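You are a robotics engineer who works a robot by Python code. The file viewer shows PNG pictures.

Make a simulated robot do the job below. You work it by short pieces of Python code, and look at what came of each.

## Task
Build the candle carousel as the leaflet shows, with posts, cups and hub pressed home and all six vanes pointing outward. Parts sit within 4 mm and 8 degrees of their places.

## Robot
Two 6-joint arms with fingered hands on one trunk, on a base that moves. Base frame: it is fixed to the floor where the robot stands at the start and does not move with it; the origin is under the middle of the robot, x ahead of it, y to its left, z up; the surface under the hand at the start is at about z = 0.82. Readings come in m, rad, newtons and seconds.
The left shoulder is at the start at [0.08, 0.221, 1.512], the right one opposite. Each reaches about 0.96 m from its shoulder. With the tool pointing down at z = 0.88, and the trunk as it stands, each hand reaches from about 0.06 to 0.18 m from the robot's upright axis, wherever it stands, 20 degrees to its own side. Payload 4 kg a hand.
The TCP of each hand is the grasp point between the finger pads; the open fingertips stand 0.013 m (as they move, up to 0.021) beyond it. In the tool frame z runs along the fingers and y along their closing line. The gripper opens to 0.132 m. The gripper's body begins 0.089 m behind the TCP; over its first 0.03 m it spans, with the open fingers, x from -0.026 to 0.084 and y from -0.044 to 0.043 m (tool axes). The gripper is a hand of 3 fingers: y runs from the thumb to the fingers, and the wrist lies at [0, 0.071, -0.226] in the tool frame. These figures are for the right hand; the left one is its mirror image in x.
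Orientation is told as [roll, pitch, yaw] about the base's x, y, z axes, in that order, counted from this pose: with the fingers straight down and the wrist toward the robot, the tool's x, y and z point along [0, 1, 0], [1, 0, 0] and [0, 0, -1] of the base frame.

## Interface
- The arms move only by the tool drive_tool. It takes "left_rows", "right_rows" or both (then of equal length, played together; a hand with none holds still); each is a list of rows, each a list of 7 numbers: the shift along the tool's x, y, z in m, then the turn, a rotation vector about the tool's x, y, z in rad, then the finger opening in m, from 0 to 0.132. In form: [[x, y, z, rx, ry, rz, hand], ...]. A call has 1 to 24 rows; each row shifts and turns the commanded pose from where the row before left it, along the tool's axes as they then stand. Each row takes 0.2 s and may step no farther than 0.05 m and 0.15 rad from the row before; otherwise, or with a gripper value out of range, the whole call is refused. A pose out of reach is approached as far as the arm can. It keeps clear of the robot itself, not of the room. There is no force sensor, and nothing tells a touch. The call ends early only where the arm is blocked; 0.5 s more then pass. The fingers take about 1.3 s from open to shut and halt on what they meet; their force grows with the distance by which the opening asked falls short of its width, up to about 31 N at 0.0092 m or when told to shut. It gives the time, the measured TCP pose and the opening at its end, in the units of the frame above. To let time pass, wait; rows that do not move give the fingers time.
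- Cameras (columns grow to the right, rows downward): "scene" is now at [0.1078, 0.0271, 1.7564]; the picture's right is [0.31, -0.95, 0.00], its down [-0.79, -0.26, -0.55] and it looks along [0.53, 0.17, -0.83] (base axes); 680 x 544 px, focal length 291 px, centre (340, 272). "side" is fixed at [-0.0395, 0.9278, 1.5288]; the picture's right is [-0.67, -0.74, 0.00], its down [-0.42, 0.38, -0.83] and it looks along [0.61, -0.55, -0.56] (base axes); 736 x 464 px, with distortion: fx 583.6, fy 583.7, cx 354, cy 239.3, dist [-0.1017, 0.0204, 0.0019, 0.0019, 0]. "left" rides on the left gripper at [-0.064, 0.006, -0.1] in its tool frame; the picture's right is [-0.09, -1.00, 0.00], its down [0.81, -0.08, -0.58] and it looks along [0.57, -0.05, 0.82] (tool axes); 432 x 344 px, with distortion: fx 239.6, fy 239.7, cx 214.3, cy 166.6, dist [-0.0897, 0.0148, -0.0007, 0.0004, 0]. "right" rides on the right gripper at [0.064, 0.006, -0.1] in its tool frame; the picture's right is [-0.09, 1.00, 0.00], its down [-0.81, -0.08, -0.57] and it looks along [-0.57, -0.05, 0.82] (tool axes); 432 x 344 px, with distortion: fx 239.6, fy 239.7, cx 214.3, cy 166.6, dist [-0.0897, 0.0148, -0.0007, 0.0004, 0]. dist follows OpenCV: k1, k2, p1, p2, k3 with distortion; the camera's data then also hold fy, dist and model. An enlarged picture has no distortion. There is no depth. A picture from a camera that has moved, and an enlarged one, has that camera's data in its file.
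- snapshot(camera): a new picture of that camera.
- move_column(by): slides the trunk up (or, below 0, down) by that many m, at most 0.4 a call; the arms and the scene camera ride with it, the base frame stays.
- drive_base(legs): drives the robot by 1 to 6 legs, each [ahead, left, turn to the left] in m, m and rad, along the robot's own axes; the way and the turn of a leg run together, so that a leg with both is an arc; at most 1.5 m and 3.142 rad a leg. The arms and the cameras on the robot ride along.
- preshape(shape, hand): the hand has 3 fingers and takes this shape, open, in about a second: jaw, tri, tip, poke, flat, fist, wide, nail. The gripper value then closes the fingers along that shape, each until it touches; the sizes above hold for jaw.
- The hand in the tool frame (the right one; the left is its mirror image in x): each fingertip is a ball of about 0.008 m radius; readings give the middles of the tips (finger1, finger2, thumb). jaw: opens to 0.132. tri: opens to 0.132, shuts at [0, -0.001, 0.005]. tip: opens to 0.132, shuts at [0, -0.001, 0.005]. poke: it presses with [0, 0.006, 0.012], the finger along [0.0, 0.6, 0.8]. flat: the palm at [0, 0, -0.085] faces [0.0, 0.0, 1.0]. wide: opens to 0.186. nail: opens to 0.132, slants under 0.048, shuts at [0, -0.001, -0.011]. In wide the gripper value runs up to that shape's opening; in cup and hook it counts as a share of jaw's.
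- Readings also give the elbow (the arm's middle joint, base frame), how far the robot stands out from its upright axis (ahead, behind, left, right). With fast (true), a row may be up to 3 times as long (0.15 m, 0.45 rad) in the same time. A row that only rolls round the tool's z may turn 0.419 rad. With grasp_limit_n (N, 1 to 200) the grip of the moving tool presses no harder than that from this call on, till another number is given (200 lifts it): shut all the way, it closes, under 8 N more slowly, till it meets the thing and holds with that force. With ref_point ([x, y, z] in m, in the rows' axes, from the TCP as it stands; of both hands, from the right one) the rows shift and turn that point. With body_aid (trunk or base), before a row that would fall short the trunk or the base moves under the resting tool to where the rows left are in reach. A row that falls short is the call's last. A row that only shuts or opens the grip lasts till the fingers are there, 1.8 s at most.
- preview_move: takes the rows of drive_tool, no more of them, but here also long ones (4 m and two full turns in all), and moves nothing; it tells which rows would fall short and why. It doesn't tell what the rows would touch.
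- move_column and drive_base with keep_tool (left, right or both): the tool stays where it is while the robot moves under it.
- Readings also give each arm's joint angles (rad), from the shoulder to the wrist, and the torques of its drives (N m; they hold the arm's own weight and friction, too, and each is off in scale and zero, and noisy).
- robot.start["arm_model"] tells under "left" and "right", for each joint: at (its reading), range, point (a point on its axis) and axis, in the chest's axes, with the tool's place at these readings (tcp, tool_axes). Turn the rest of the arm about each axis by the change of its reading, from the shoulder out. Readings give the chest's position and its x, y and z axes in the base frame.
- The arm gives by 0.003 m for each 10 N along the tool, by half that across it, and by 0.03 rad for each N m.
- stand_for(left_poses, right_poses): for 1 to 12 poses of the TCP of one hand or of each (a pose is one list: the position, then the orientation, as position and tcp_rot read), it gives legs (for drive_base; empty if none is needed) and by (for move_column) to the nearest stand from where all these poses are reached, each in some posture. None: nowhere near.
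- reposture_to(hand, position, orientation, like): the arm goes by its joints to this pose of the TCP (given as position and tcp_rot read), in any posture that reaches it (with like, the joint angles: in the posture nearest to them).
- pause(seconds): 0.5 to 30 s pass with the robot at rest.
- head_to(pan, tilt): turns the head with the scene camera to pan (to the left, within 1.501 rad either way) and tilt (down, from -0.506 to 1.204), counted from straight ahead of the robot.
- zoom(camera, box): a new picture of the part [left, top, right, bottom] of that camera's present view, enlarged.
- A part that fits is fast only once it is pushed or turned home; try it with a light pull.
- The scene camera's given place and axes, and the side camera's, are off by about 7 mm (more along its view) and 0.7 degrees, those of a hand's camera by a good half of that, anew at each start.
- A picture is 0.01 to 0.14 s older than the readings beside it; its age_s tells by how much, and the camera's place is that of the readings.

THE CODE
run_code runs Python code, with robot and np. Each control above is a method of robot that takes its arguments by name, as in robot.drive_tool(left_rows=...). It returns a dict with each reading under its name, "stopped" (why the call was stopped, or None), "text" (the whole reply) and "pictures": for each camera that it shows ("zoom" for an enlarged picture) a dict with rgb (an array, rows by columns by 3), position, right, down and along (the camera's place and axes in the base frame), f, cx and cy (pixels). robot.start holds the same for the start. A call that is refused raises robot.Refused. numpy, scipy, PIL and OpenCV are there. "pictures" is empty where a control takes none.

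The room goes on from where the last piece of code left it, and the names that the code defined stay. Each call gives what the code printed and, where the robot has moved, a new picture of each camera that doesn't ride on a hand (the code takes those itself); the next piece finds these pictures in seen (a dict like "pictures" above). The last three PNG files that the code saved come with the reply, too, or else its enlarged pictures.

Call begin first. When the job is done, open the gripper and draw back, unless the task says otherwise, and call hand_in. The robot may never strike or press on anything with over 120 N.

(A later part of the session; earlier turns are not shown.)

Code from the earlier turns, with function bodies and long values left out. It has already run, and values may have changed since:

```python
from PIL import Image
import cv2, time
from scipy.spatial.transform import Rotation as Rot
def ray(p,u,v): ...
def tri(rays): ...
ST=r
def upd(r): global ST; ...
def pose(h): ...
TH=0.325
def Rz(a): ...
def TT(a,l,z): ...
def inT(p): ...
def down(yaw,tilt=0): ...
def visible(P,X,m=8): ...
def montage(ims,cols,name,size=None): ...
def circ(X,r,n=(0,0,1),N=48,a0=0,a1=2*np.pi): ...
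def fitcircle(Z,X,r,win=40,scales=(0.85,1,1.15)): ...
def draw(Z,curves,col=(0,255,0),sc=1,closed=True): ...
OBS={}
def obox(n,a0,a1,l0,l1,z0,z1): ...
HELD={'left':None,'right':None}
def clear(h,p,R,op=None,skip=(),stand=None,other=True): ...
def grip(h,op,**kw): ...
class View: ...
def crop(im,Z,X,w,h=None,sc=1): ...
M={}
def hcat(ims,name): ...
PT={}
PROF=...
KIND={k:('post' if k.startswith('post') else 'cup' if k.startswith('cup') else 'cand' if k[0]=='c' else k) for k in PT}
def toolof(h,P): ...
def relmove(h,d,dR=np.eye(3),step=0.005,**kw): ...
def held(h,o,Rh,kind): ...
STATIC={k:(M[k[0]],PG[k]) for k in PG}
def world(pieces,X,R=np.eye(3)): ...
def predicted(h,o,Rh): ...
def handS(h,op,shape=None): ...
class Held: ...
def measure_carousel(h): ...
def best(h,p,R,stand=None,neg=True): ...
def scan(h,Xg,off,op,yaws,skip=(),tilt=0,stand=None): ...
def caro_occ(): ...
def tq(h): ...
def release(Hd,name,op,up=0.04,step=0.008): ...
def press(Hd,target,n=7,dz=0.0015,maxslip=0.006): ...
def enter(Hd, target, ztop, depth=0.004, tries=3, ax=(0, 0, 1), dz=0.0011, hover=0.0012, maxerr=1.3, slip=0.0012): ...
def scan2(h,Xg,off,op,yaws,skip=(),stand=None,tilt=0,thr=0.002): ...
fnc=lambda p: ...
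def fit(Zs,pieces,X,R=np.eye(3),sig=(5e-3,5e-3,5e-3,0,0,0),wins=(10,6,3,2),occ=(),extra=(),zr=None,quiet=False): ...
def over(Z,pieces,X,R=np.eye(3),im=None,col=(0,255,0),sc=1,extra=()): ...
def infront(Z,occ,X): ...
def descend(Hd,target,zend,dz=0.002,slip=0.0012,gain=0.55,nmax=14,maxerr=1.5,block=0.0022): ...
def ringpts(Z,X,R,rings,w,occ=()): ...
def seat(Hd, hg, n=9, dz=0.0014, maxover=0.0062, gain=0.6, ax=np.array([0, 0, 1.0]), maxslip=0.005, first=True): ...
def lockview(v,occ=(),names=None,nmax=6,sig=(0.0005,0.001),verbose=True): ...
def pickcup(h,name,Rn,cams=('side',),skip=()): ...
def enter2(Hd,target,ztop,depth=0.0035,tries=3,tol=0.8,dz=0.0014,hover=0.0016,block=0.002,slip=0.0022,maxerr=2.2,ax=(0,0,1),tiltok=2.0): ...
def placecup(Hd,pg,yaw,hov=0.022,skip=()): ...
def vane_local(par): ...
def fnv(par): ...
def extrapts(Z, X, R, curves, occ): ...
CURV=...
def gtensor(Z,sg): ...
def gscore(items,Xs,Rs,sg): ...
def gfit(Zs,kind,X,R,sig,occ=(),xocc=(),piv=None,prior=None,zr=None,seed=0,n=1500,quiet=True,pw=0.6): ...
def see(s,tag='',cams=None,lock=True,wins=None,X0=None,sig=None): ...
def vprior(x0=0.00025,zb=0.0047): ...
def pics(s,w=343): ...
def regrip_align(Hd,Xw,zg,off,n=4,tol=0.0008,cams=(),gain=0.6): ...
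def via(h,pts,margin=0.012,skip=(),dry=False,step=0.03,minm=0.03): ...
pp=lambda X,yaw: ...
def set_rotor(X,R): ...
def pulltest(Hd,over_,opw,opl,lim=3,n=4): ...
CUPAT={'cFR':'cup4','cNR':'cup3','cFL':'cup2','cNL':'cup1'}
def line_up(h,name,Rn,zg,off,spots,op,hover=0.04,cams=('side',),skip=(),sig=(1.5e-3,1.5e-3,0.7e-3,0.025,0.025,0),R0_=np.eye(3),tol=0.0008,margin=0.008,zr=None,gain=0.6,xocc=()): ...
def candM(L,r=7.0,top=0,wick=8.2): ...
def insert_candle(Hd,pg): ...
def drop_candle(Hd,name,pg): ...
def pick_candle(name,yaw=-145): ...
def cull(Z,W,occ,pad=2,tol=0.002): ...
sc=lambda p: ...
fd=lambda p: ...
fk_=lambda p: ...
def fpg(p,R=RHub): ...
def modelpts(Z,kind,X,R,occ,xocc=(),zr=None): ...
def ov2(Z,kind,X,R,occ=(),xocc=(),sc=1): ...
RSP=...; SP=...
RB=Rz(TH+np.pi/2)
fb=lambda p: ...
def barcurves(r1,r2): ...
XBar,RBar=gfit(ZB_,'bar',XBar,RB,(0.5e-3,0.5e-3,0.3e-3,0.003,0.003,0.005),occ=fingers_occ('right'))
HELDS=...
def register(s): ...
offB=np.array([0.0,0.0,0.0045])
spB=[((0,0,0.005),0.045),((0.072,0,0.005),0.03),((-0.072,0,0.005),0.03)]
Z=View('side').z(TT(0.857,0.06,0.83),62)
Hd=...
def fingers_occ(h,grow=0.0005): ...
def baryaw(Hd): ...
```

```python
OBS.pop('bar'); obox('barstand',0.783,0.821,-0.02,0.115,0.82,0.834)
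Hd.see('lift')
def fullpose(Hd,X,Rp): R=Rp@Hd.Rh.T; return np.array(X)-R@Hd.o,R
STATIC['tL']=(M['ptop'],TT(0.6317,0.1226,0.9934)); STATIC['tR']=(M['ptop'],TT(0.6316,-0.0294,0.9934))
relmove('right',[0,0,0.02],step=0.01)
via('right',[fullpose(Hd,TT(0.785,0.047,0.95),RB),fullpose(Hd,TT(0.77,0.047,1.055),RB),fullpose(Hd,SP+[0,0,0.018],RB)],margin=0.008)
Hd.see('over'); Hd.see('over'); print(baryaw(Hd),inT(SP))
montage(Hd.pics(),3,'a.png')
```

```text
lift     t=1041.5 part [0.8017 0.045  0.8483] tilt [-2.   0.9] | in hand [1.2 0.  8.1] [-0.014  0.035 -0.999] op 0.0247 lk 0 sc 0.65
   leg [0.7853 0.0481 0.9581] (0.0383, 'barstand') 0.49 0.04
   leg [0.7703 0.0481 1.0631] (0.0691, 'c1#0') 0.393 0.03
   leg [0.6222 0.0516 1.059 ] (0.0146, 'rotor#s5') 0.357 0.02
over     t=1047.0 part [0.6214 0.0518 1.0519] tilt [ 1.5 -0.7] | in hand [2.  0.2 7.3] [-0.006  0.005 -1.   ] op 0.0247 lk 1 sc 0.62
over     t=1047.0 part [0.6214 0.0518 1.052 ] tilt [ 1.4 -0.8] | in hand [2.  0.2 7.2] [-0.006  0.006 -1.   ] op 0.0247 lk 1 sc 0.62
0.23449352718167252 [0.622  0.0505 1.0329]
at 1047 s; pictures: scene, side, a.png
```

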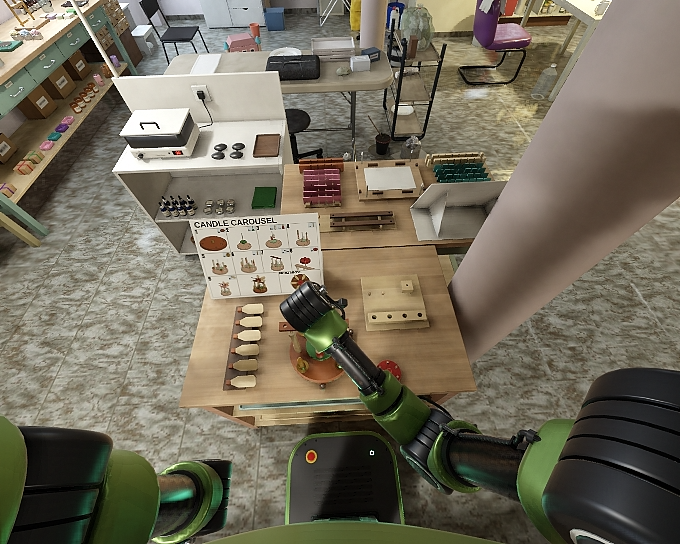

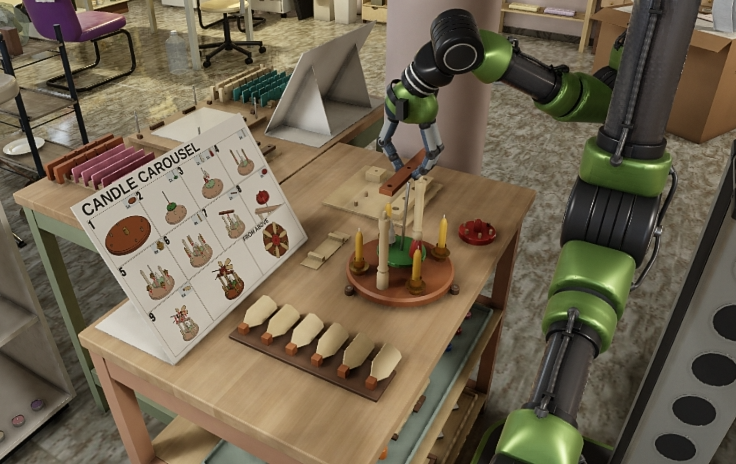

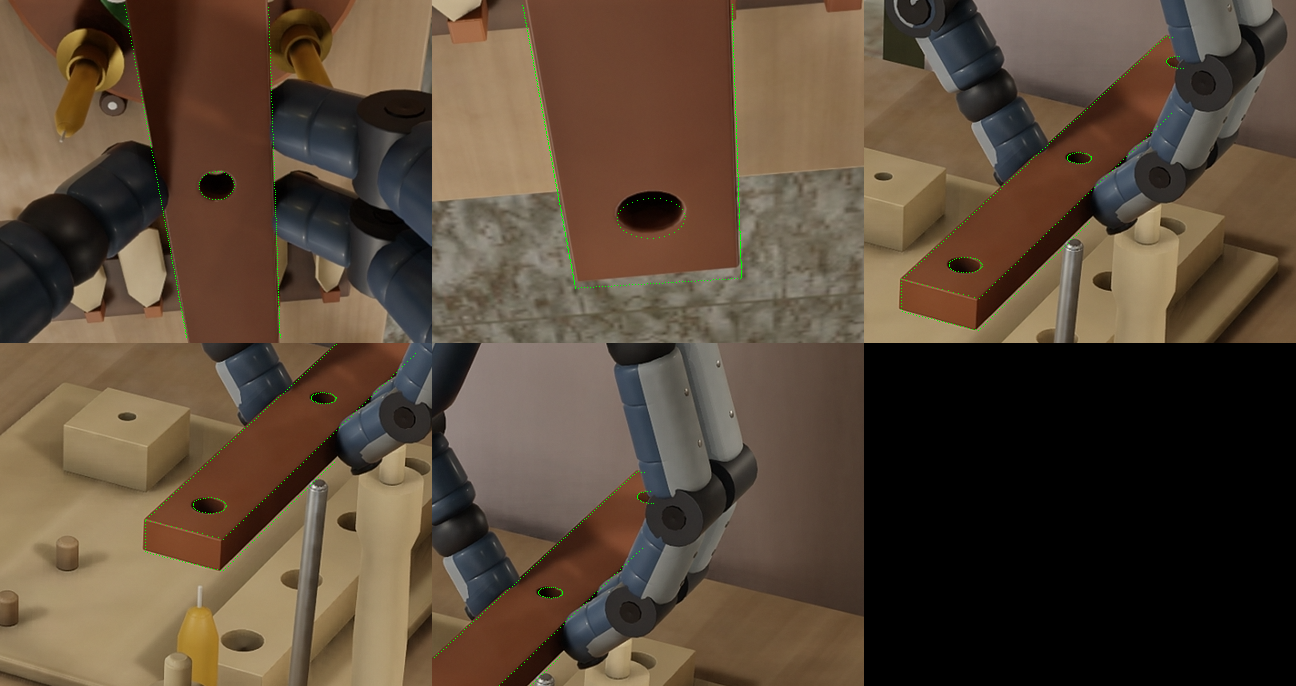

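```python
def see2(s,tag='',cams=None,lock=True,wins=None,X0=None,sig=None):
    X,R=predicted(s.h,s.o,s.Rh) if X0 is None else X0; h=s.h; fo=fingers_occ(h); ZZ={}; cams=s.cams if cams is None else cams; s.locks=[]; s.views={}
    for c in (h,)+tuple(cams):
        v=View(c); s.views[c]=v
        if c!='side' and lock: s.locks+=lockview(v,fo+world(M[s.kind],X,R)+list(s.xocc),sig=(0.0005,0.001) if c!='scene' else (0.002,0.003),nmax=4,verbose=False)
        if c==h: t,Rm=toolof(h,v.P); X,R=(t+Rm@s.o,Rm@s.Rh) if X0 is None else X0
        ZZ[c]=[]
        for dz,size in (s.spots if c==h else s.spots2):
            Y=X+R@np.array(dz)
            if visible(v.P,Y): ZZ[c].append(v.z(Y,float(np.clip(size*v.P['f']/np.linalg.norm(Y-v.P['position']),v.P['rgb'].shape[1]/12,150))))
    pr=getattr(s,'prior',None); piv=s.Rh.T@(np.array([0,0,0.0047])-s.o)
    X,R=gfit(ZZ[h],s.kind,X,R,s.sig if sig is None else sig,occ=fo,xocc=s.xocc,piv=piv,zr=s.zr,prior=(lambda X,R:pr(Rm.T@(X-t),Rm.T@R)) if pr else None); sc1=gfit.score
    s.o,s.Rh=Rm.T@(X-t),Rm.T@R; s.X1,s.R1=X,R; s.ZZ=ZZ; Zo=sum([ZZ[c] for c in cams],[]); sc2=0
    if Zo:
        X,R=gfit(Zo,s.kind,X,R,s.sig2,occ=fo,xocc=s.xocc,piv=piv,zr=s.zr,pw=2.0,n=800); sc2=gfit.score
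    s.X,s.R,s.Zs=X,R,ZZ[h]+Zo; s.Rm=R@s.Rh.T; s.t=X-s.Rm@s.o; s.register(); v_=inT(R[:,0])
    print(f'{tag:7s} t={ST["time_s"]} part',inT(X),'tilt',np.degrees(inT(R[:,2])[:2]).round(1),'yaw %.1f'%np.degrees(np.arctan2(v_[1],v_[0])),'| hand',(s.o*1000).round(1),s.Rh[:,2].round(3),'corr',(inT(X-s.X1)*1000).round(1),'op',ST[h+'_opening'],'lk',len(s.locks),'sc %.2f %.2f'%(sc1,sc2))
    return X,R
def pics2(s,w=343):
    out=[]; fo=fingers_occ(s.h)
    for c,Zs in s.ZZ.items():
        for Z in Zs:
            im=ov2(Z,s.kind,*((s.X1,s.R1) if c==s.h else (s.X,s.R)),fo,s.xocc); H_,W_=im.shape[:2]; out.append(im if W_<500 else im[max(0,H_//2-w//2):H_//2+w//2+1,W_//2-216:W_//2+216])
    return out
class Held2(Held):
    see=see2; pics=pics2
H2=Held2('right','bar',Hd.o,Hd.Rh,spB+[((-0.03,0,0.005),0.045)]); H2.spots2=[((0.01,0,0),0.03)]; H2.sig=(0.8e-3,0.8e-3,0.8e-3,0.015,0.015,0.006); H2.sig2=(0.8e-3,0.8e-3,0.8e-3,0.003,0.003,0.003); H2.xocc=caro_occ(); Hd=H2
for i in range(3): Hd.see('over')
montage(Hd.pics(),2,'a.png')
```

```text
over    t=1047.0 part [0.6219 0.0526 1.0522] tilt [ 0.3 -0.8] yaw 90.3 | hand [-0.4  0.  10. ] [-0.008  0.024 -1.   ] corr [ 0.4 -1.7  3. ] op 0.0247 lk 1 sc 0.67 0.62
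over    t=1047.0 part [0.6219 0.0526 1.0522] tilt [-0.5 -0.9] yaw 90.3 | hand [-0.7 -0.1 10.5] [-0.005  0.039 -0.999] corr [ 0.3 -1.9  3.4] op 0.0247 lk 1 sc 0.68 0.61
over    t=1047.0 part [0.6219 0.0528 1.0521] tilt [-0.5 -0.8] yaw 90.3 | hand [-0.8 -0.1 10.5] [-0.006  0.04  -0.999] corr [ 0.3 -1.9  3.3] op 0.0247 lk 1 sc 0.68 0.61
at 1047 s; pictures: a.png
```

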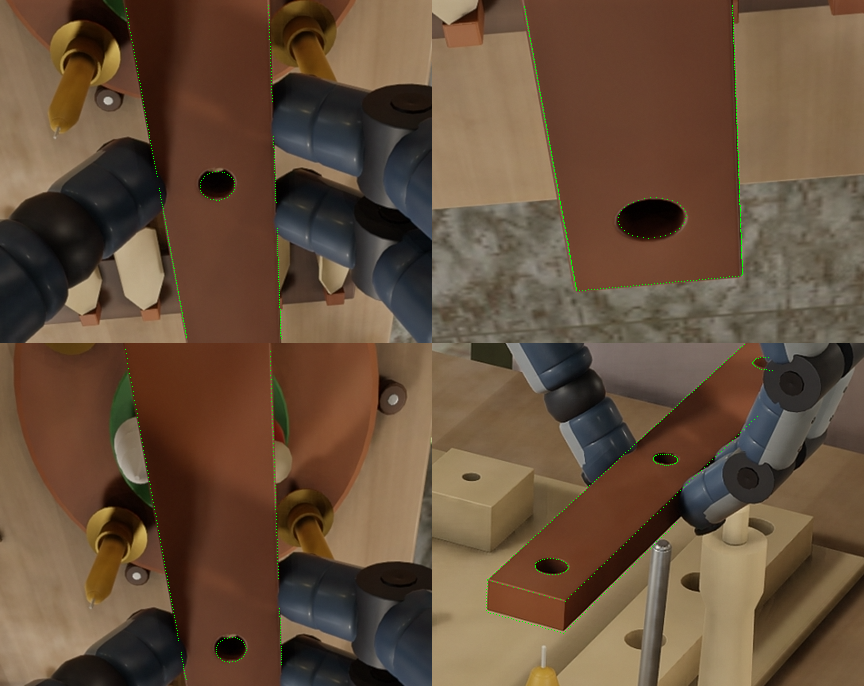

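```python
def bevbox(a,b,z0,z1,c):
    V=[]
    for sx in (1,-1):
        for sy in (1,-1):
            for z,sz in ((z0,1),(z1,-1)): V+=[[sx*a,sy*(b-c),z+sz*c],[sx*(a-c),sy*b,z+sz*c],[sx*(a-c),sy*(b-c),z]]
    return np.array(V)/1000
Zall=Hd.ZZ['right']+Hd.ZZ['side']; fo=fingers_occ('right'); res=[]
CURV['bar']=lambda cam:[(circ([x,0,0.01],r,N=40),None,True) for x,r in ((-0.076,0.0047),(0,0.0037),(0.076,0.0047))]
for c in (0.3,0.8,1.3):
  for b in (11.6,12.0):
    for a in (91.5,92):
        M['bar']=[bevbox(a,b,0,10,c)]; X_,R_=gfit(Zall,'bar',Hd.X,Hd.R,(0.8e-3,0.8e-3,0.8e-3,0.012,0.012,0.004),occ=fo,n=900,pw=0.3); res.append((round(gfit.score,4),c,b,a,inT(X_),np.degrees(inT(R_[:,2])[:2]).round(1)))
for r in sorted(res,key=lambda a:-a[0]): print(r)
```

```text
(np.float64(0.6503), 0.3, 11.6, 91.5, array([0.6217, 0.0514, 1.0519]), array([-1.1, -0.4]))
(np.float64(0.6462), 0.3, 11.6, 92, array([0.6216, 0.0513, 1.0519]), array([-0.6, -0.3]))
(np.float64(0.6449), 0.8, 11.6, 92, array([0.6216, 0.0515, 1.0525]), array([-0.8,  0.1]))
(np.float64(0.6445), 0.8, 11.6, 91.5, array([0.6217, 0.0514, 1.0523]), array([-1.3, -0.2]))
(np.float64(0.6389), 1.3, 11.6, 92, array([0.6217, 0.0515, 1.0526]), array([-1.1,  0.1]))
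(np.float64(0.6385), 0.8, 12.0, 92, array([0.6221, 0.0514, 1.0517]), array([-3.7, -0.6]))
(np.float64(0.6375), 0.8, 12.0, 91.5, array([0.622 , 0.0515, 1.0517]), array([-2.3, -0.6]))
(np.float64(0.6333), 1.3, 11.6, 91.5, array([0.6217, 0.0515, 1.0526]), array([-1.1, -0. ]))
(np.float64(0.6321), 1.3, 12.0, 92, array([0.6219, 0.0517, 1.0519]), array([-1.9, -0.3]))
(np.float64(0.6264), 1.3, 12.0, 91.5, array([0.6219, 0.0517, 1.052 ]), array([-1.7, -0.5]))
(np.float64(0.6257), 0.3, 12.0, 91.5, array([0.6219, 0.0515, 1.0515]), array([-2.1, -0.5]))
(np.float64(0.6206), 0.3, 12.0, 92, array([0.6217, 0.0513, 1.0517]), array([-0.9, -0.4]))
at 1047 s; pictures: none, as the robot has not moved
```

```python
res=[]
for c,b,a in [(0.3,11.3,91.3),(0.3,11.45,91.5),(0.1,11.5,91.5),(0.3,11.6,91.2),(0.3,11.7,91.7),(0.5,11.6,91.6),(0.3,11.45,91.0)]:
    M['bar']=[bevbox(a,b,0,10,c)]; X_,R_=gfit(Zall,'bar',Hd.X,Hd.R,(0.8e-3,0.8e-3,0.8e-3,0.012,0.012,0.004),occ=fo,n=1200,pw=0.3); res.append((round(gfit.score,4),c,b,a,inT(X_),np.degrees(inT(R_[:,2])[:2]).round(1)))
res.sort(key=lambda a:-a[0])
for r in res: print(r)
_,c,b,a=res[0][:4]; M['bar']=[bevbox(a,b,0,10,c)]
for i in range(2): Hd.see('over')
montage(Hd.pics(),2,'a.png')
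```

```text
(np.float64(0.6519), 0.3, 11.7, 91.7, array([0.6221, 0.0513, 1.0518]), array([-3.4, -0.5]))
(np.float64(0.6515), 0.3, 11.6, 91.2, array([0.6217, 0.0515, 1.0519]), array([-1.3, -0.4]))
(np.float64(0.6498), 0.1, 11.5, 91.5, array([0.6216, 0.0512, 1.0522]), array([-0.8, -0.2]))
(np.float64(0.6492), 0.5, 11.6, 91.6, array([0.6217, 0.0514, 1.052 ]), array([-1.5, -0.3]))
(np.float64(0.6475), 0.3, 11.45, 91.0, array([0.6217, 0.0513, 1.0524]), array([-1.3, -0.1]))
(np.float64(0.6465), 0.3, 11.45, 91.5, array([0.6216, 0.0514, 1.0526]), array([-0.7,  0.1]))
(np.float64(0.6107), 0.3, 11.3, 91.3, array([0.6218, 0.0521, 1.0525]), array([-2.6, -0.9]))
over    t=1047.0 part [0.6222 0.0524 1.0521] tilt [-0.8 -0.5] yaw 90.2 | hand [ 0.8 -0.1  8.5] [-0.014  0.045 -0.999] corr [ 0.5 -0.6  1.3] op 0.0247 lk 1 sc 0.68 0.67
over    t=1047.0 part [0.6222 0.0523 1.052 ] tilt [-0.7 -0.5] yaw 90.2 | hand [ 1.  -0.   8.3] [-0.015  0.043 -0.999] corr [ 0.5 -0.5  1. ] op 0.0247 lk 1 sc 0.68 0.67
at 1047 s; pictures: a.png
```

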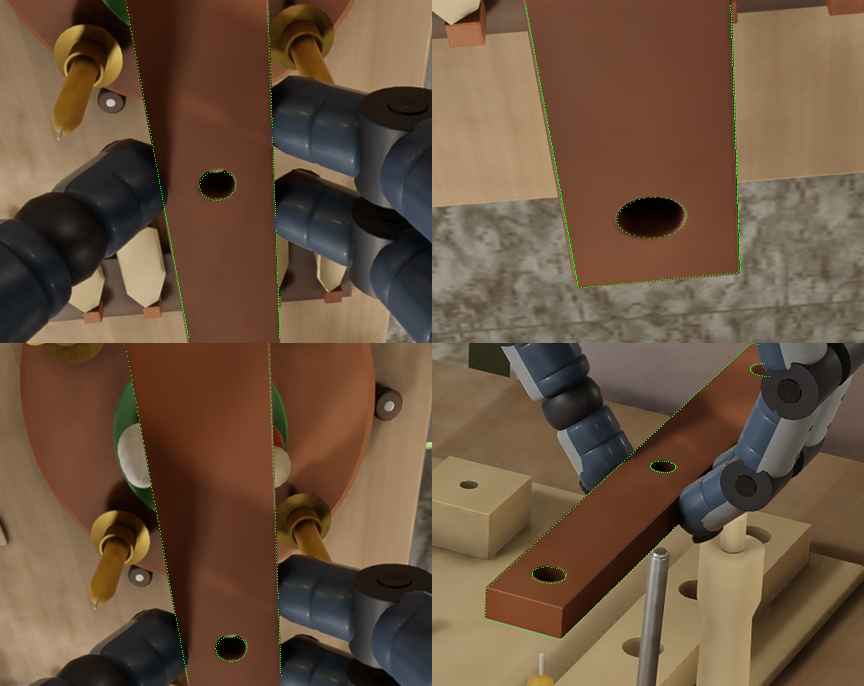

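```python
Xh=Hd.X+Hd.R[:,2]*0.01
for lk in (False,True):
    v=View('right')
    if lk: lockview(v,fingers_occ('right')+world(M['bar'],Hd.X,Hd.R)+caro_occ())
    Z1=v.z(Xh,36); Z2=View('side').z(Xh,62); rs=[]
    for Z in (Z1,Z2):
        c_,r_,s_=fitcircle(Z,Xh,0.0037,win=10,scales=(1,)); rs.append(ray(Z,*c_)); print(round(r_*1000,2),round(s_,2))
    X_,e=tri(rs); print(lk,inT(X_),np.round(e,4))
print(inT(Xh))
# spindle top in the side view against its stored place
Z2=View('side').z(SP,62); X_,R_=gfit([Z2],'sptop',SP,RSP,(0.5e-3,0.5e-3,0.5e-3,0.003,0.003,0),piv=(0,0,0),zr=(-0.045,1),quiet=False,pw=2)
hcat([cv2.resize(draw(Z1,[circ(Xh,0.0037)]),None,fx=2,fy=2),crop(ov2(Z2,'sptop',SP,RSP,sc=2),Z2,SP,686,sc=2)],'a.png')
```

```text
3.76 1.0
3.47 1.26
False [0.6223 0.0511 1.0614] [0.0002 0.0002]
  lock right ['s3'] [-0.8  0.6  0.2 -0.9  0.4  0.5] res [0.4 0.7]
3.74 1.01
3.47 1.26
True [0.6219 0.0519 1.0619] [0.0003 0.0003]
[0.622  0.0522 1.062 ]
  gfit [0.6221 0.0505 1.0329] tilt [-3.1  0.8] score 0.683 [96]
at 1047 s; pictures: a.png
```

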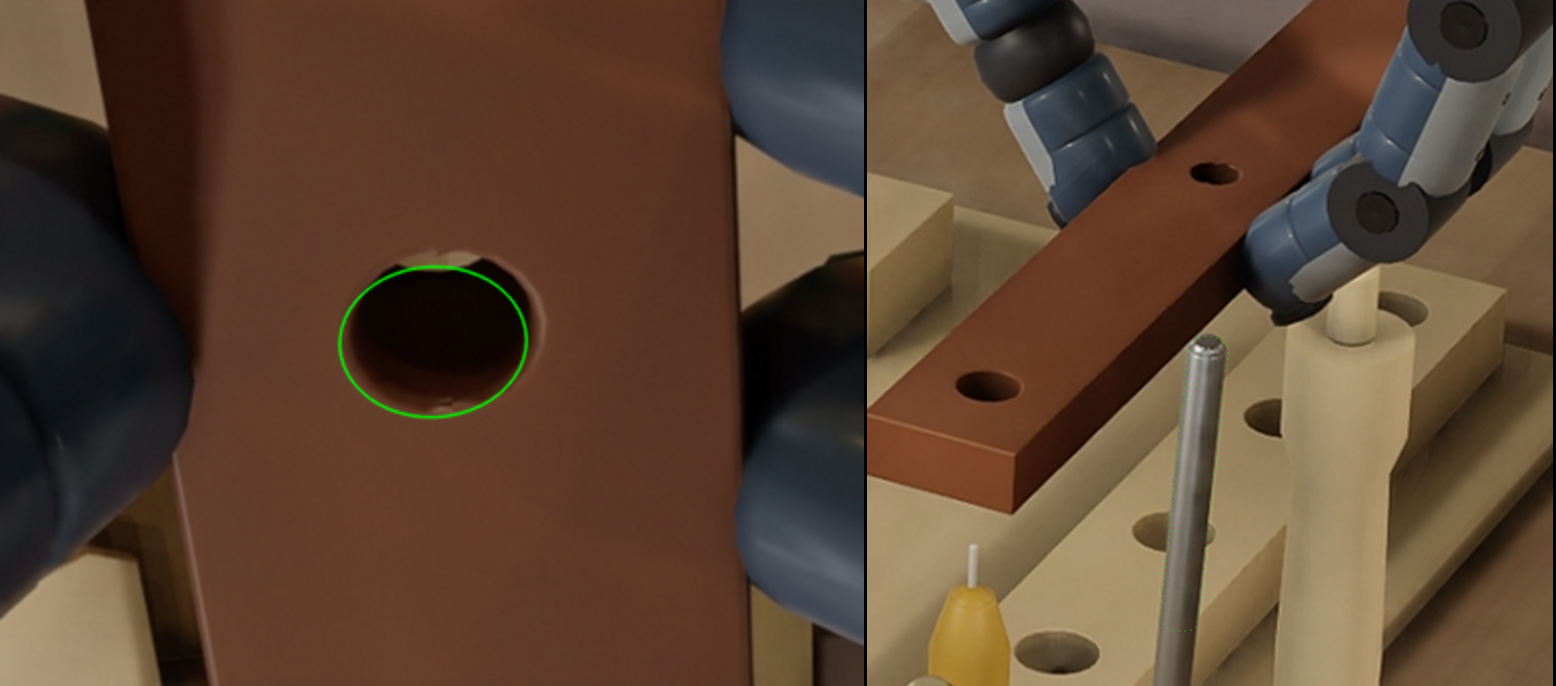

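```python
for pg,nm in CUPAT.items(): STATIC['cup'+pg]=(M['cup'],PT[nm])
def ferr(Hd,X,Rp): return inT(Hd.X-X)*1000,np.degrees(inT(Rot.from_matrix(Hd.R@Rp.T).as_rotvec()))
def fstep(Hd,X,Rp,gain=(0.55,0.55,0.7),rg=0.7,dz=0.0,step=0.003,rdead=0.3):
    e=X-Hd.X; w=Rot.from_matrix(Rp@Hd.R.T).as_rotvec(); wt=inT(w); wt[np.abs(np.degrees(wt))<np.array(rdead)]=0; dR=Rot.from_rotvec(Rz(TH)@wt*rg).as_matrix()
    d=e*np.array(gain)+[0,0,dz]; d=d+(dR@(Hd.t-Hd.X)-(Hd.t-Hd.X)); relmove(Hd.h,d,dR,step=step)
def fcenter(Hd,X,Rp,tol=0.5,ztol=1.0,rtol=(1.0,1.5,0.5),n=7):
    for i in range(n+1):
        e,w=ferr(Hd,X,Rp)
        if np.hypot(*e[:2])<tol and abs(e[2])<ztol and (np.abs(w)<np.array(rtol)).all(): print('   centred',e,w); return True
        if i==n: break
        g=0.55 if np.hypot(*e[:2])<2.5 else 0.8
        fstep(Hd,X,Rp,(g,g,0.85 if abs(e[2])>2.5 else 0.6),rdead=np.array(rtol)*0.6); Hd.see('centre')
    print('   not centred',e,w); return False
def fdown(Hd,Xfun,Rp,zend,dz=0.0014,gain=0.4,block=0.002,slip=0.0015,maxerr=2.0,maxrot=3.0,n=20,rg=0.4,rdead=(0.8,1.2,0.35)):
    z0=Hd.t[2]; cmd=0; o0=Hd.o.copy(); Hd.over=0
    for i in range(n):
        rem=Hd.X[2]-zend
        if rem<0.0004: return 'there'
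        d=min(dz,rem+0.0003); fstep(Hd,Xfun(Hd.X[2]-d),Rp,(gain,gain,0),rg=rg,dz=-d,rdead=rdead); cmd+=d; Hd.see('down'); Hd.over=cmd-(z0-Hd.t[2]); e,w=ferr(Hd,Xfun(Hd.X[2]),Rp)
        if Hd.over>block: return 'blocked'
        if o0[2]-Hd.o[2]>slip: return 'slid'
        if np.hypot(*e[:2])>maxerr: return 'off'
        if np.abs(w).max()>maxrot: return 'turned'
    return 'max'
Hd.see('over'); print(Hd.views['right'].used)
if fcenter(Hd,SP+[0,0,0.003],RB):
    print(fdown(Hd,lambda z:SP+RSP[:,2]*min(0,z-SP[2]),RB,SP[2]-0.005),Hd.over)
montage(Hd.pics(),2,'a.png')
```

```text
over    t=1047.0 part [0.6222 0.0523 1.052 ] tilt [-0.7 -0.5] yaw 90.2 | hand [ 1.1 -0.   8.3] [-0.015  0.043 -0.999] corr [ 0.6 -0.4  1. ] op 0.0247 lk 1 sc 0.68 0.67
['s3']
centre  t=1048.5 part [0.6223 0.0503 1.0387] tilt [1.2 0.3] yaw 90.0 | hand [ 1.1 -0.9  8.9] [-0.026  0.012 -1.   ] corr [ 0.3 -0.2  0.5] op 0.0228 lk 2 sc 0.68 0.67
centre  t=1049.1 part [0.6225 0.0506 1.0373] tilt [ 0.2 -1. ] yaw 90.1 | hand [ 0.9 -0.6  8.6] [-0.003  0.014 -1.   ] corr [ 0.2 -0.1  0.2] op 0.0238 lk 2 sc 0.68 0.68
centre  t=1049.5 part [0.6221 0.0498 1.0363] tilt [ 0.8 -0.5] yaw 90.0 | hand [ 1.  -0.5  8.4] [-0.004  0.004 -1.   ] corr [ 0.3 -0.5  0.7] op 0.0238 lk 2 sc 0.68 0.66
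centre  t=1050.0 part [0.6223 0.051  1.0362] tilt [ 0.7 -0.4] yaw 90.1 | hand [ 1.  -0.5  8.5] [-0.002  0.004 -1.   ] corr [ 0.3 -0.2  0.4] op 0.0238 lk 2 sc 0.68 0.68
centre  t=1050.5 part [0.6212 0.0517 1.0356] tilt [ 1.  -0.4] yaw 90.0 | hand [ 0.9 -0.5  8.6] [-0.002 -0.001 -1.   ] corr [ 0.2  0.1 -0.1] op 0.0238 lk 2 sc 0.68 0.67
centre  t=1050.9 part [0.6214 0.0508 1.0357] tilt [ 0.3 -0.3] yaw 90.1 | hand [ 1.  -0.5  8.5] [-0.003  0.004 -1.   ] corr [ 0.2  0.1 -0.5] op 0.0238 lk 2 sc 0.67 0.67
centre  t=1051.2 part [0.6214 0.0504 1.0359] tilt [ 0.4 -0.3] yaw 90.1 | hand [ 1.1 -0.5  8.4] [-0.003  0.001 -1.   ] corr [ 0.   0.1 -0.4] op 0.0238 lk 2 sc 0.68 0.67
   not centred [-0.567  -0.0352 -0.0391] [0.3064 0.3922 0.1144]
at 1051 s; pictures: scene, side, a.png
```

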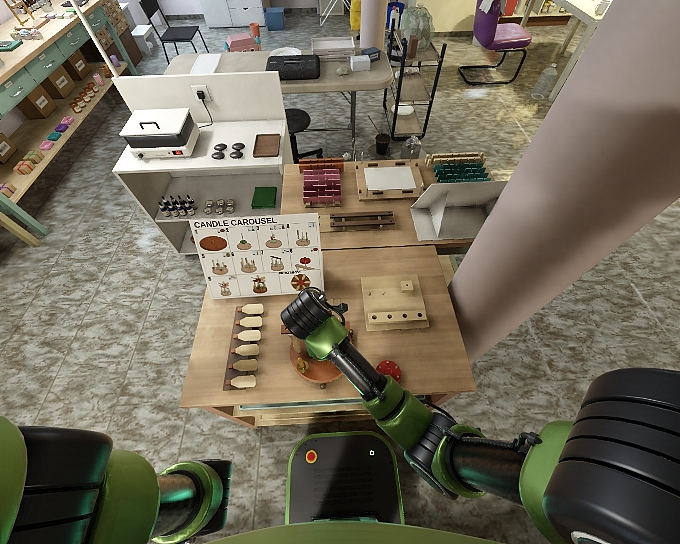

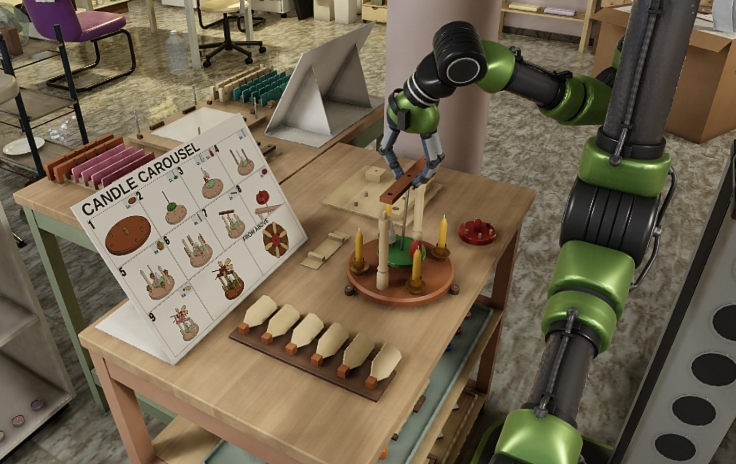

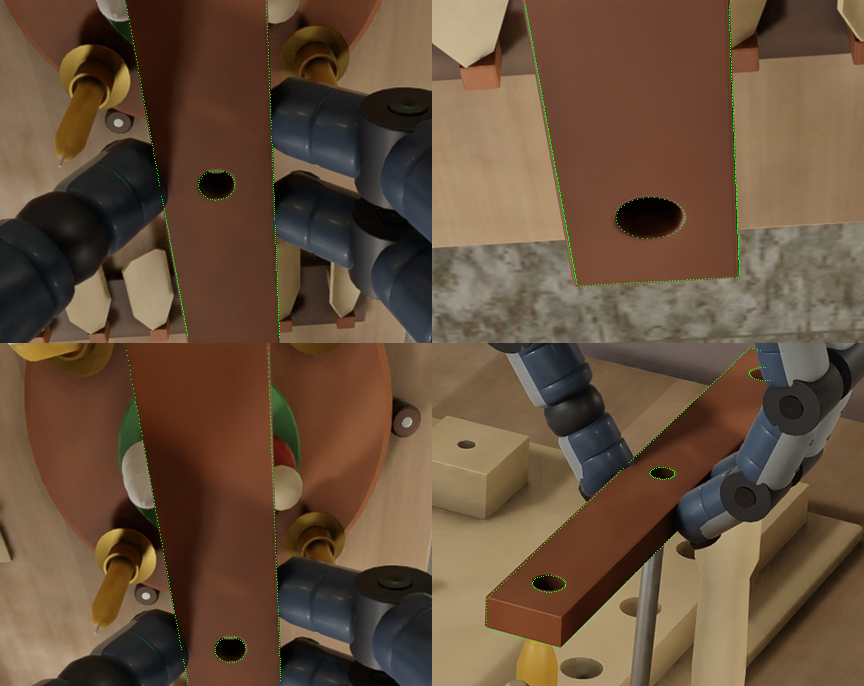

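```python
st=fdown(Hd,lambda z:SP+RSP[:,2]*min(0,z-SP[2]),RB,SP[2]-0.006); print(st,Hd.over)
if st=='there':
    st=fdown(Hd,lambda z:SP+RSP[:,2]*min(0,z+0.005-SP[2]),RB,1.0165,dz=0.003); print(st,Hd.over)
montage(Hd.pics(),2,'a.png')
```

```text
down    t=1051.8 part [0.6224 0.0498 1.0342] tilt [ 0.4 -0.3] yaw 90.1 | hand [ 0.9 -0.5  8.6] [-0.002  0.002 -1.   ] corr [ 0.  -0.1 -0.2] op 0.0238 lk 2 sc 0.68 0.67
down    t=1052.2 part [0.6223 0.0509 1.0334] tilt [ 0.4 -0.3] yaw 90.1 | hand [ 1.1 -0.5  8.7] [ 0.     0.001 -1.   ] corr [ 0.  0. -0.] op 0.0238 lk 2 sc 0.68 0.67
down    t=1052.8 part [0.6223 0.0504 1.0315] tilt [ 0.2 -0.4] yaw 90.1 | hand [ 1.2 -0.5  8.6] [-0.     0.003 -1.   ] corr [ 0.2  0.3 -0.5] op 0.0238 lk 2 sc 0.68 0.67
down    t=1053.4 part [0.6224 0.0507 1.03  ] tilt [ 0.1 -0.4] yaw 90.1 | hand [ 1.5 -0.5  8.5] [ 0.001  0.006 -1.   ] corr [ 0.4  0.2 -0.2] op 0.0238 lk 2 sc 0.68 0.68
down    t=1054.1 part [0.6223 0.0506 1.0291] tilt [ 0.2 -0.4] yaw 90.1 | hand [ 1.3 -0.5  8.5] [ 0.     0.004 -1.   ] corr [ 0.3  0.2 -0.3] op 0.0238 lk 2 sc 0.68 0.67
down    t=1054.7 part [0.6223 0.0503 1.0275] tilt [-0.1 -0.3] yaw 90.1 | hand [ 1.  -0.5  8.4] [-0.004  0.009 -1.   ] corr [ 0.3  0.  -0. ] op 0.0238 lk 2 sc 0.68 0.67
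down    t=1055.0 part [0.6224 0.0503 1.0267] tilt [-0.2 -0.3] yaw 90.1 | hand [ 1.2 -0.5  8.4] [-0.003  0.011 -1.   ] corr [ 0.3  0.3 -0.4] op 0.0238 lk 2 sc 0.68 0.66
there 7.587961624751227e-05
down    t=1055.8 part [0.6216 0.0508 1.024 ] tilt [-0.  -0.4] yaw 90.1 | hand [ 1.4 -0.5  8.6] [ 0.001  0.007 -1.   ] corr [ 0.4  0.2 -0.1] op 0.0238 lk 2 sc 0.68 0.66
down    t=1056.4 part [0.6214 0.0501 1.0208] tilt [-0.1 -0.5] yaw 90.1 | hand [ 1.4 -0.6  8.7] [ 0.003  0.01  -1.   ] corr [ 0.2 -0.   0.2] op 0.0238 lk 2 sc 0.68 0.65
down    t=1057.1 part [0.6214 0.0501 1.0166] tilt [-1.1 -0.2] yaw 90.0 | hand [1.4 0.4 9.2] [-0.002  0.027 -1.   ] corr [ 0.4  0.1 -0.1] op 0.0222 lk 1 sc 0.66 0.65
there -0.00029837053490545246
at 1057 s; pictures: scene, side, a.png
```

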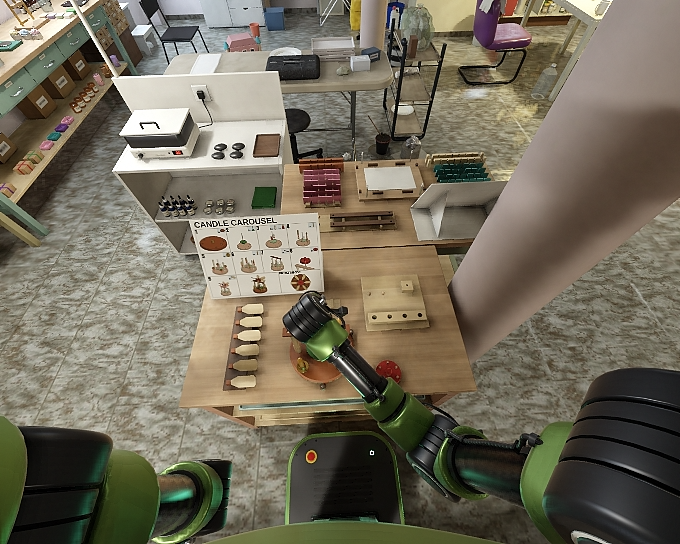

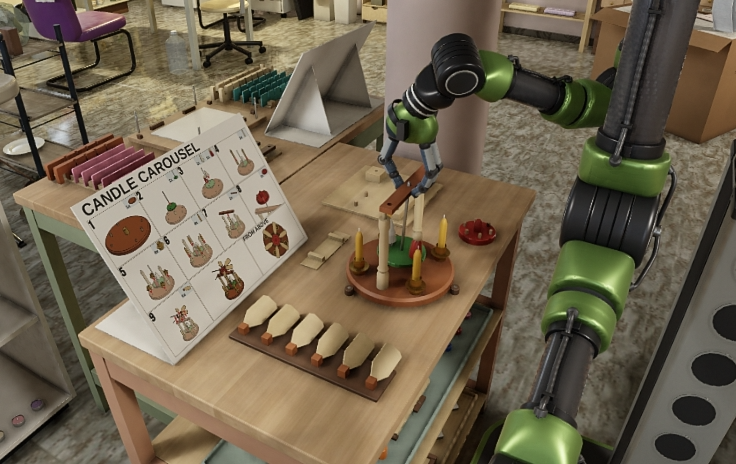

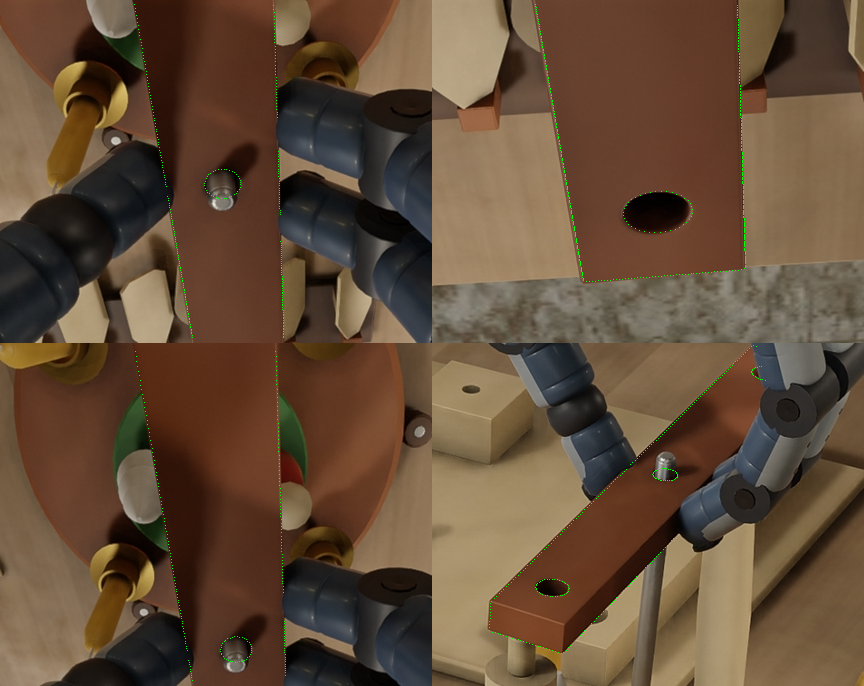

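```python
CB=TT(0.63165,0.0466,0)
relmove('right',(CB-Hd.X)*[0.9,0.9,0]+[0,0,-0.002],step=0.002); Hd.see('shift')
Hd.spots2=[((0.01,0,0),0.03),((0.07,0,-0.01),0.03)]
ok=fcenter(Hd,CB+[0,0,1.0105],RB,tol=0.6,rtol=(0.6,1.5,0.3))
vs=View('side'); Z=vs.z(TT(0.6317,0.09,1.0),62)
Image.fromarray(cv2.resize(Z['rgb'],None,fx=1.6,fy=1.6,interpolation=cv2.INTER_CUBIC)).save('b.png')
montage(Hd.pics(),3,'a.png')
```

```text
shift   t=1058.6 part [0.6305 0.0479 1.0158] tilt [-1.3 -1. ] yaw 89.9 | hand [0.3 0.2 8.7] [ 0.006  0.031 -1.   ] corr [ 0.2 -0.5  0.6] op 0.023 lk 1 sc 0.68 0.61
centre  t=1059.5 part [0.632  0.0473 1.0113] tilt [-0.5 -0.3] yaw 89.8 | hand [1.  0.2 8.3] [ 0.007  0.027 -1.   ] corr [ 0.2  0.5 -1.2] op 0.023 lk 1 sc 0.67 0.63
centre  t=1059.9 part [0.632  0.0466 1.0107] tilt [-0.8 -0.4] yaw 89.8 | hand [1.2 0.2 8.4] [ 0.008  0.034 -0.999] corr [ 0.7 -0.2  0.5] op 0.023 lk 1 sc 0.67 0.64
   centred [ 0.3841 -0.0104  0.2436] [ 0.381  -0.7776 -0.2018]
at 1060 s; pictures: scene, side, b.png, a.png
```

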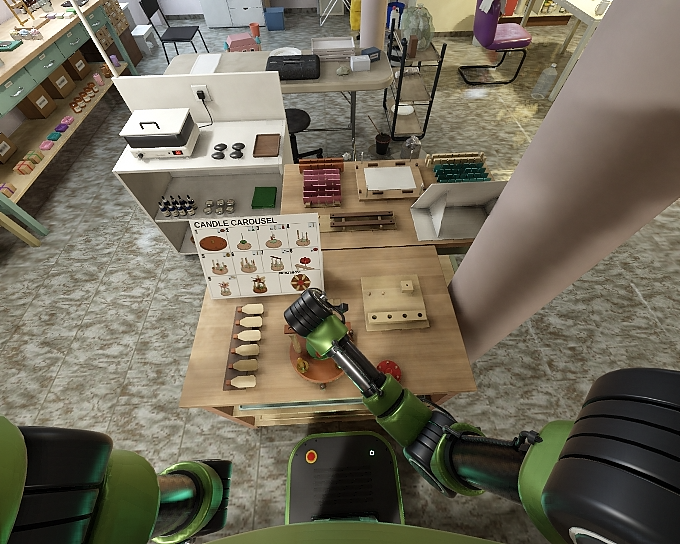

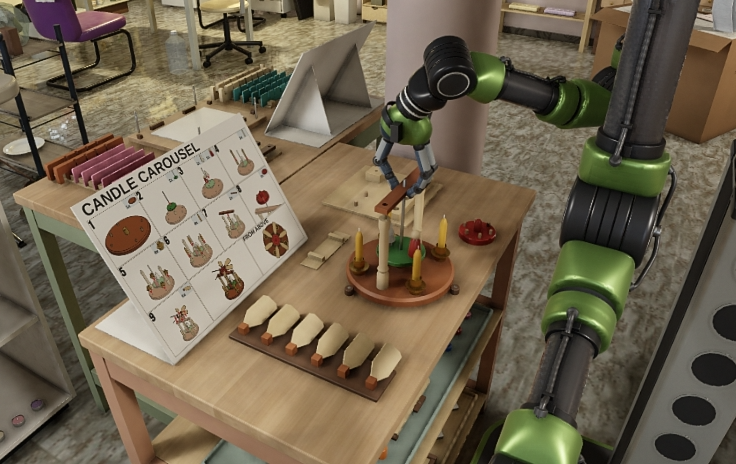

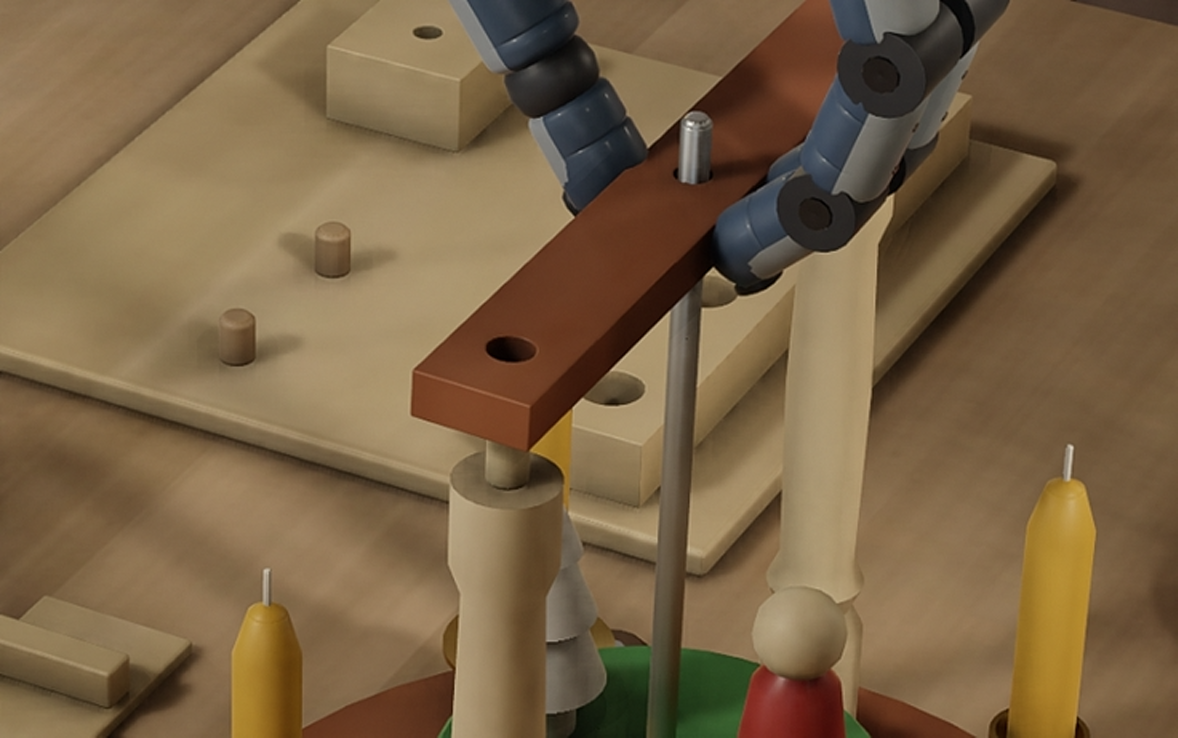

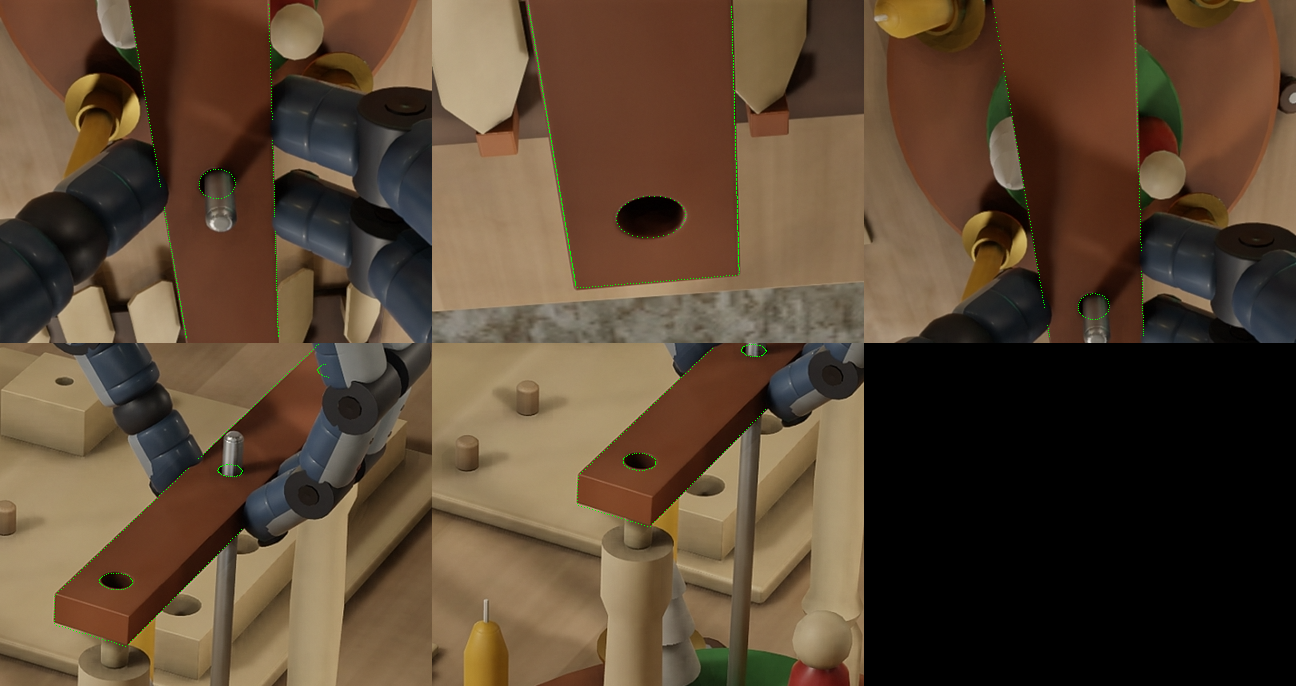

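```python
Hd.spots2=[((0.02,0,0),0.03)]
st=fdown(Hd,lambda z:CB+[0,0,z],RB,1.002,dz=0.0014,maxrot=2.5); print(st,Hd.over)
if st=='there':
    st=fdown(Hd,lambda z:CB+[0,0,z],RB,0.9925,dz=0.002,maxrot=3.0,gain=0.2,rg=0.3,block=0.0025); print(st,Hd.over)
vs=View('side'); Z=vs.z(TT(0.6317,0.07,1.0),62)
Image.fromarray(cv2.resize(Z['rgb'],None,fx=1.6,fy=1.6,interpolation=cv2.INTER_CUBIC)).save('b.png')
montage(Hd.pics(),2,'a.png')
```

```text
down    t=1060.6 part [0.6317 0.0465 1.009 ] tilt [-1.1 -0.2] yaw 89.8 | hand [1.4 0.2 8.2] [ 0.007  0.038 -0.999] corr [0.5 0.  0.2] op 0.023 lk 1 sc 0.67 0.63
down    t=1061.3 part [0.6309 0.0465 1.0078] tilt [-0.9  0. ] yaw 90.0 | hand [2.  0.  7.9] [ 0.005  0.034 -0.999] corr [ 0.2  0.3 -0.2] op 0.023 lk 1 sc 0.66 0.63
down    t=1061.8 part [0.6309 0.0469 1.007 ] tilt [-1.1 -0. ] yaw 90.0 | hand [ 1.8 -0.   8. ] [ 0.005  0.039 -0.999] corr [ 0.4  0.2 -0.1] op 0.023 lk 1 sc 0.67 0.63
down    t=1062.5 part [0.6319 0.0461 1.0053] tilt [-0.9 -0. ] yaw 89.9 | hand [2.  0.1 7.7] [ 0.004  0.035 -0.999] corr [ 0.   0.7 -1.2] op 0.023 lk 1 sc 0.67 0.61
down    t=1063.2 part [0.6317 0.0464 1.0041] tilt [-0.7  0.1] yaw 89.9 | hand [2.  0.1 7.7] [ 0.001  0.032 -0.999] corr [-0.2  0.5 -1.2] op 0.023 lk 1 sc 0.67 0.62
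down    t=1063.8 part [0.6318 0.0453 1.0021] tilt [-1.1  0.1] yaw 89.9 | hand [ 1.7 -0.   8.1] [ 0.003  0.038 -0.999] corr [ 1.3  0.9 -0.4] op 0.023 lk 0 sc 0.66 0.61
there -0.0004876902825609788
down    t=1064.3 part [0.6319 0.046  1.    ] tilt [-1.2  0. ] yaw 89.9 | hand [ 1.8 -0.1  7.9] [ 0.004  0.04  -0.999] corr [ 0.1  0.4 -0.6] op 0.023 lk 1 sc 0.66 0.63
down    t=1064.9 part [0.6317 0.0463 0.9981] tilt [-1.1  0.1] yaw 90.0 | hand [ 1.9 -0.   7.9] [ 0.003  0.038 -0.999] corr [ 0.3  0.4 -0.4] op 0.023 lk 1 sc 0.66 0.63
down    t=1065.4 part [0.6317 0.0455 0.9962] tilt [-1.1  0.2] yaw 89.8 | hand [ 2.  -0.   7.9] [ 0.003  0.038 -0.999] corr [ 0.7  1.  -0.7] op 0.023 lk 0 sc 0.66 0.61
down    t=1065.9 part [0.6315 0.0463 0.9946] tilt [-1.4  0.4] yaw 90.0 | hand [ 2.1 -0.1  7.9] [-0.001  0.043 -0.999] corr [ 0.4  0.2 -0.1] op 0.023 lk 1 sc 0.66 0.62
down    t=1066.3 part [0.6314 0.0463 0.9937] tilt [-0.7  0.4] yaw 89.8 | hand [ 2.3 -0.2  7.2] [-0.001  0.04  -0.999] corr [-0.3  0.4 -0.8] op 0.0236 lk 1 sc 0.66 0.62
down    t=1066.7 part [0.6314 0.0462 0.9937] tilt [-0.3  0.3] yaw 89.8 | hand [ 2.3 -0.1  7.2] [ 0.001  0.034 -0.999] corr [-0.1  0.3 -0.5] op 0.0237 lk 1 sc 0.66 0.63
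down    t=1067.1 part [0.6314 0.0463 0.9938] tilt [-0.4  0.5] yaw 89.7 | hand [ 2.4 -0.2  6.5] [-0.003  0.036 -0.999] corr [-0.4  0.6 -1.1] op 0.0241 lk 1 sc 0.66 0.61
blocked 0.003104006540209538
at 1067 s; pictures: scene, side, b.png, a.png
```

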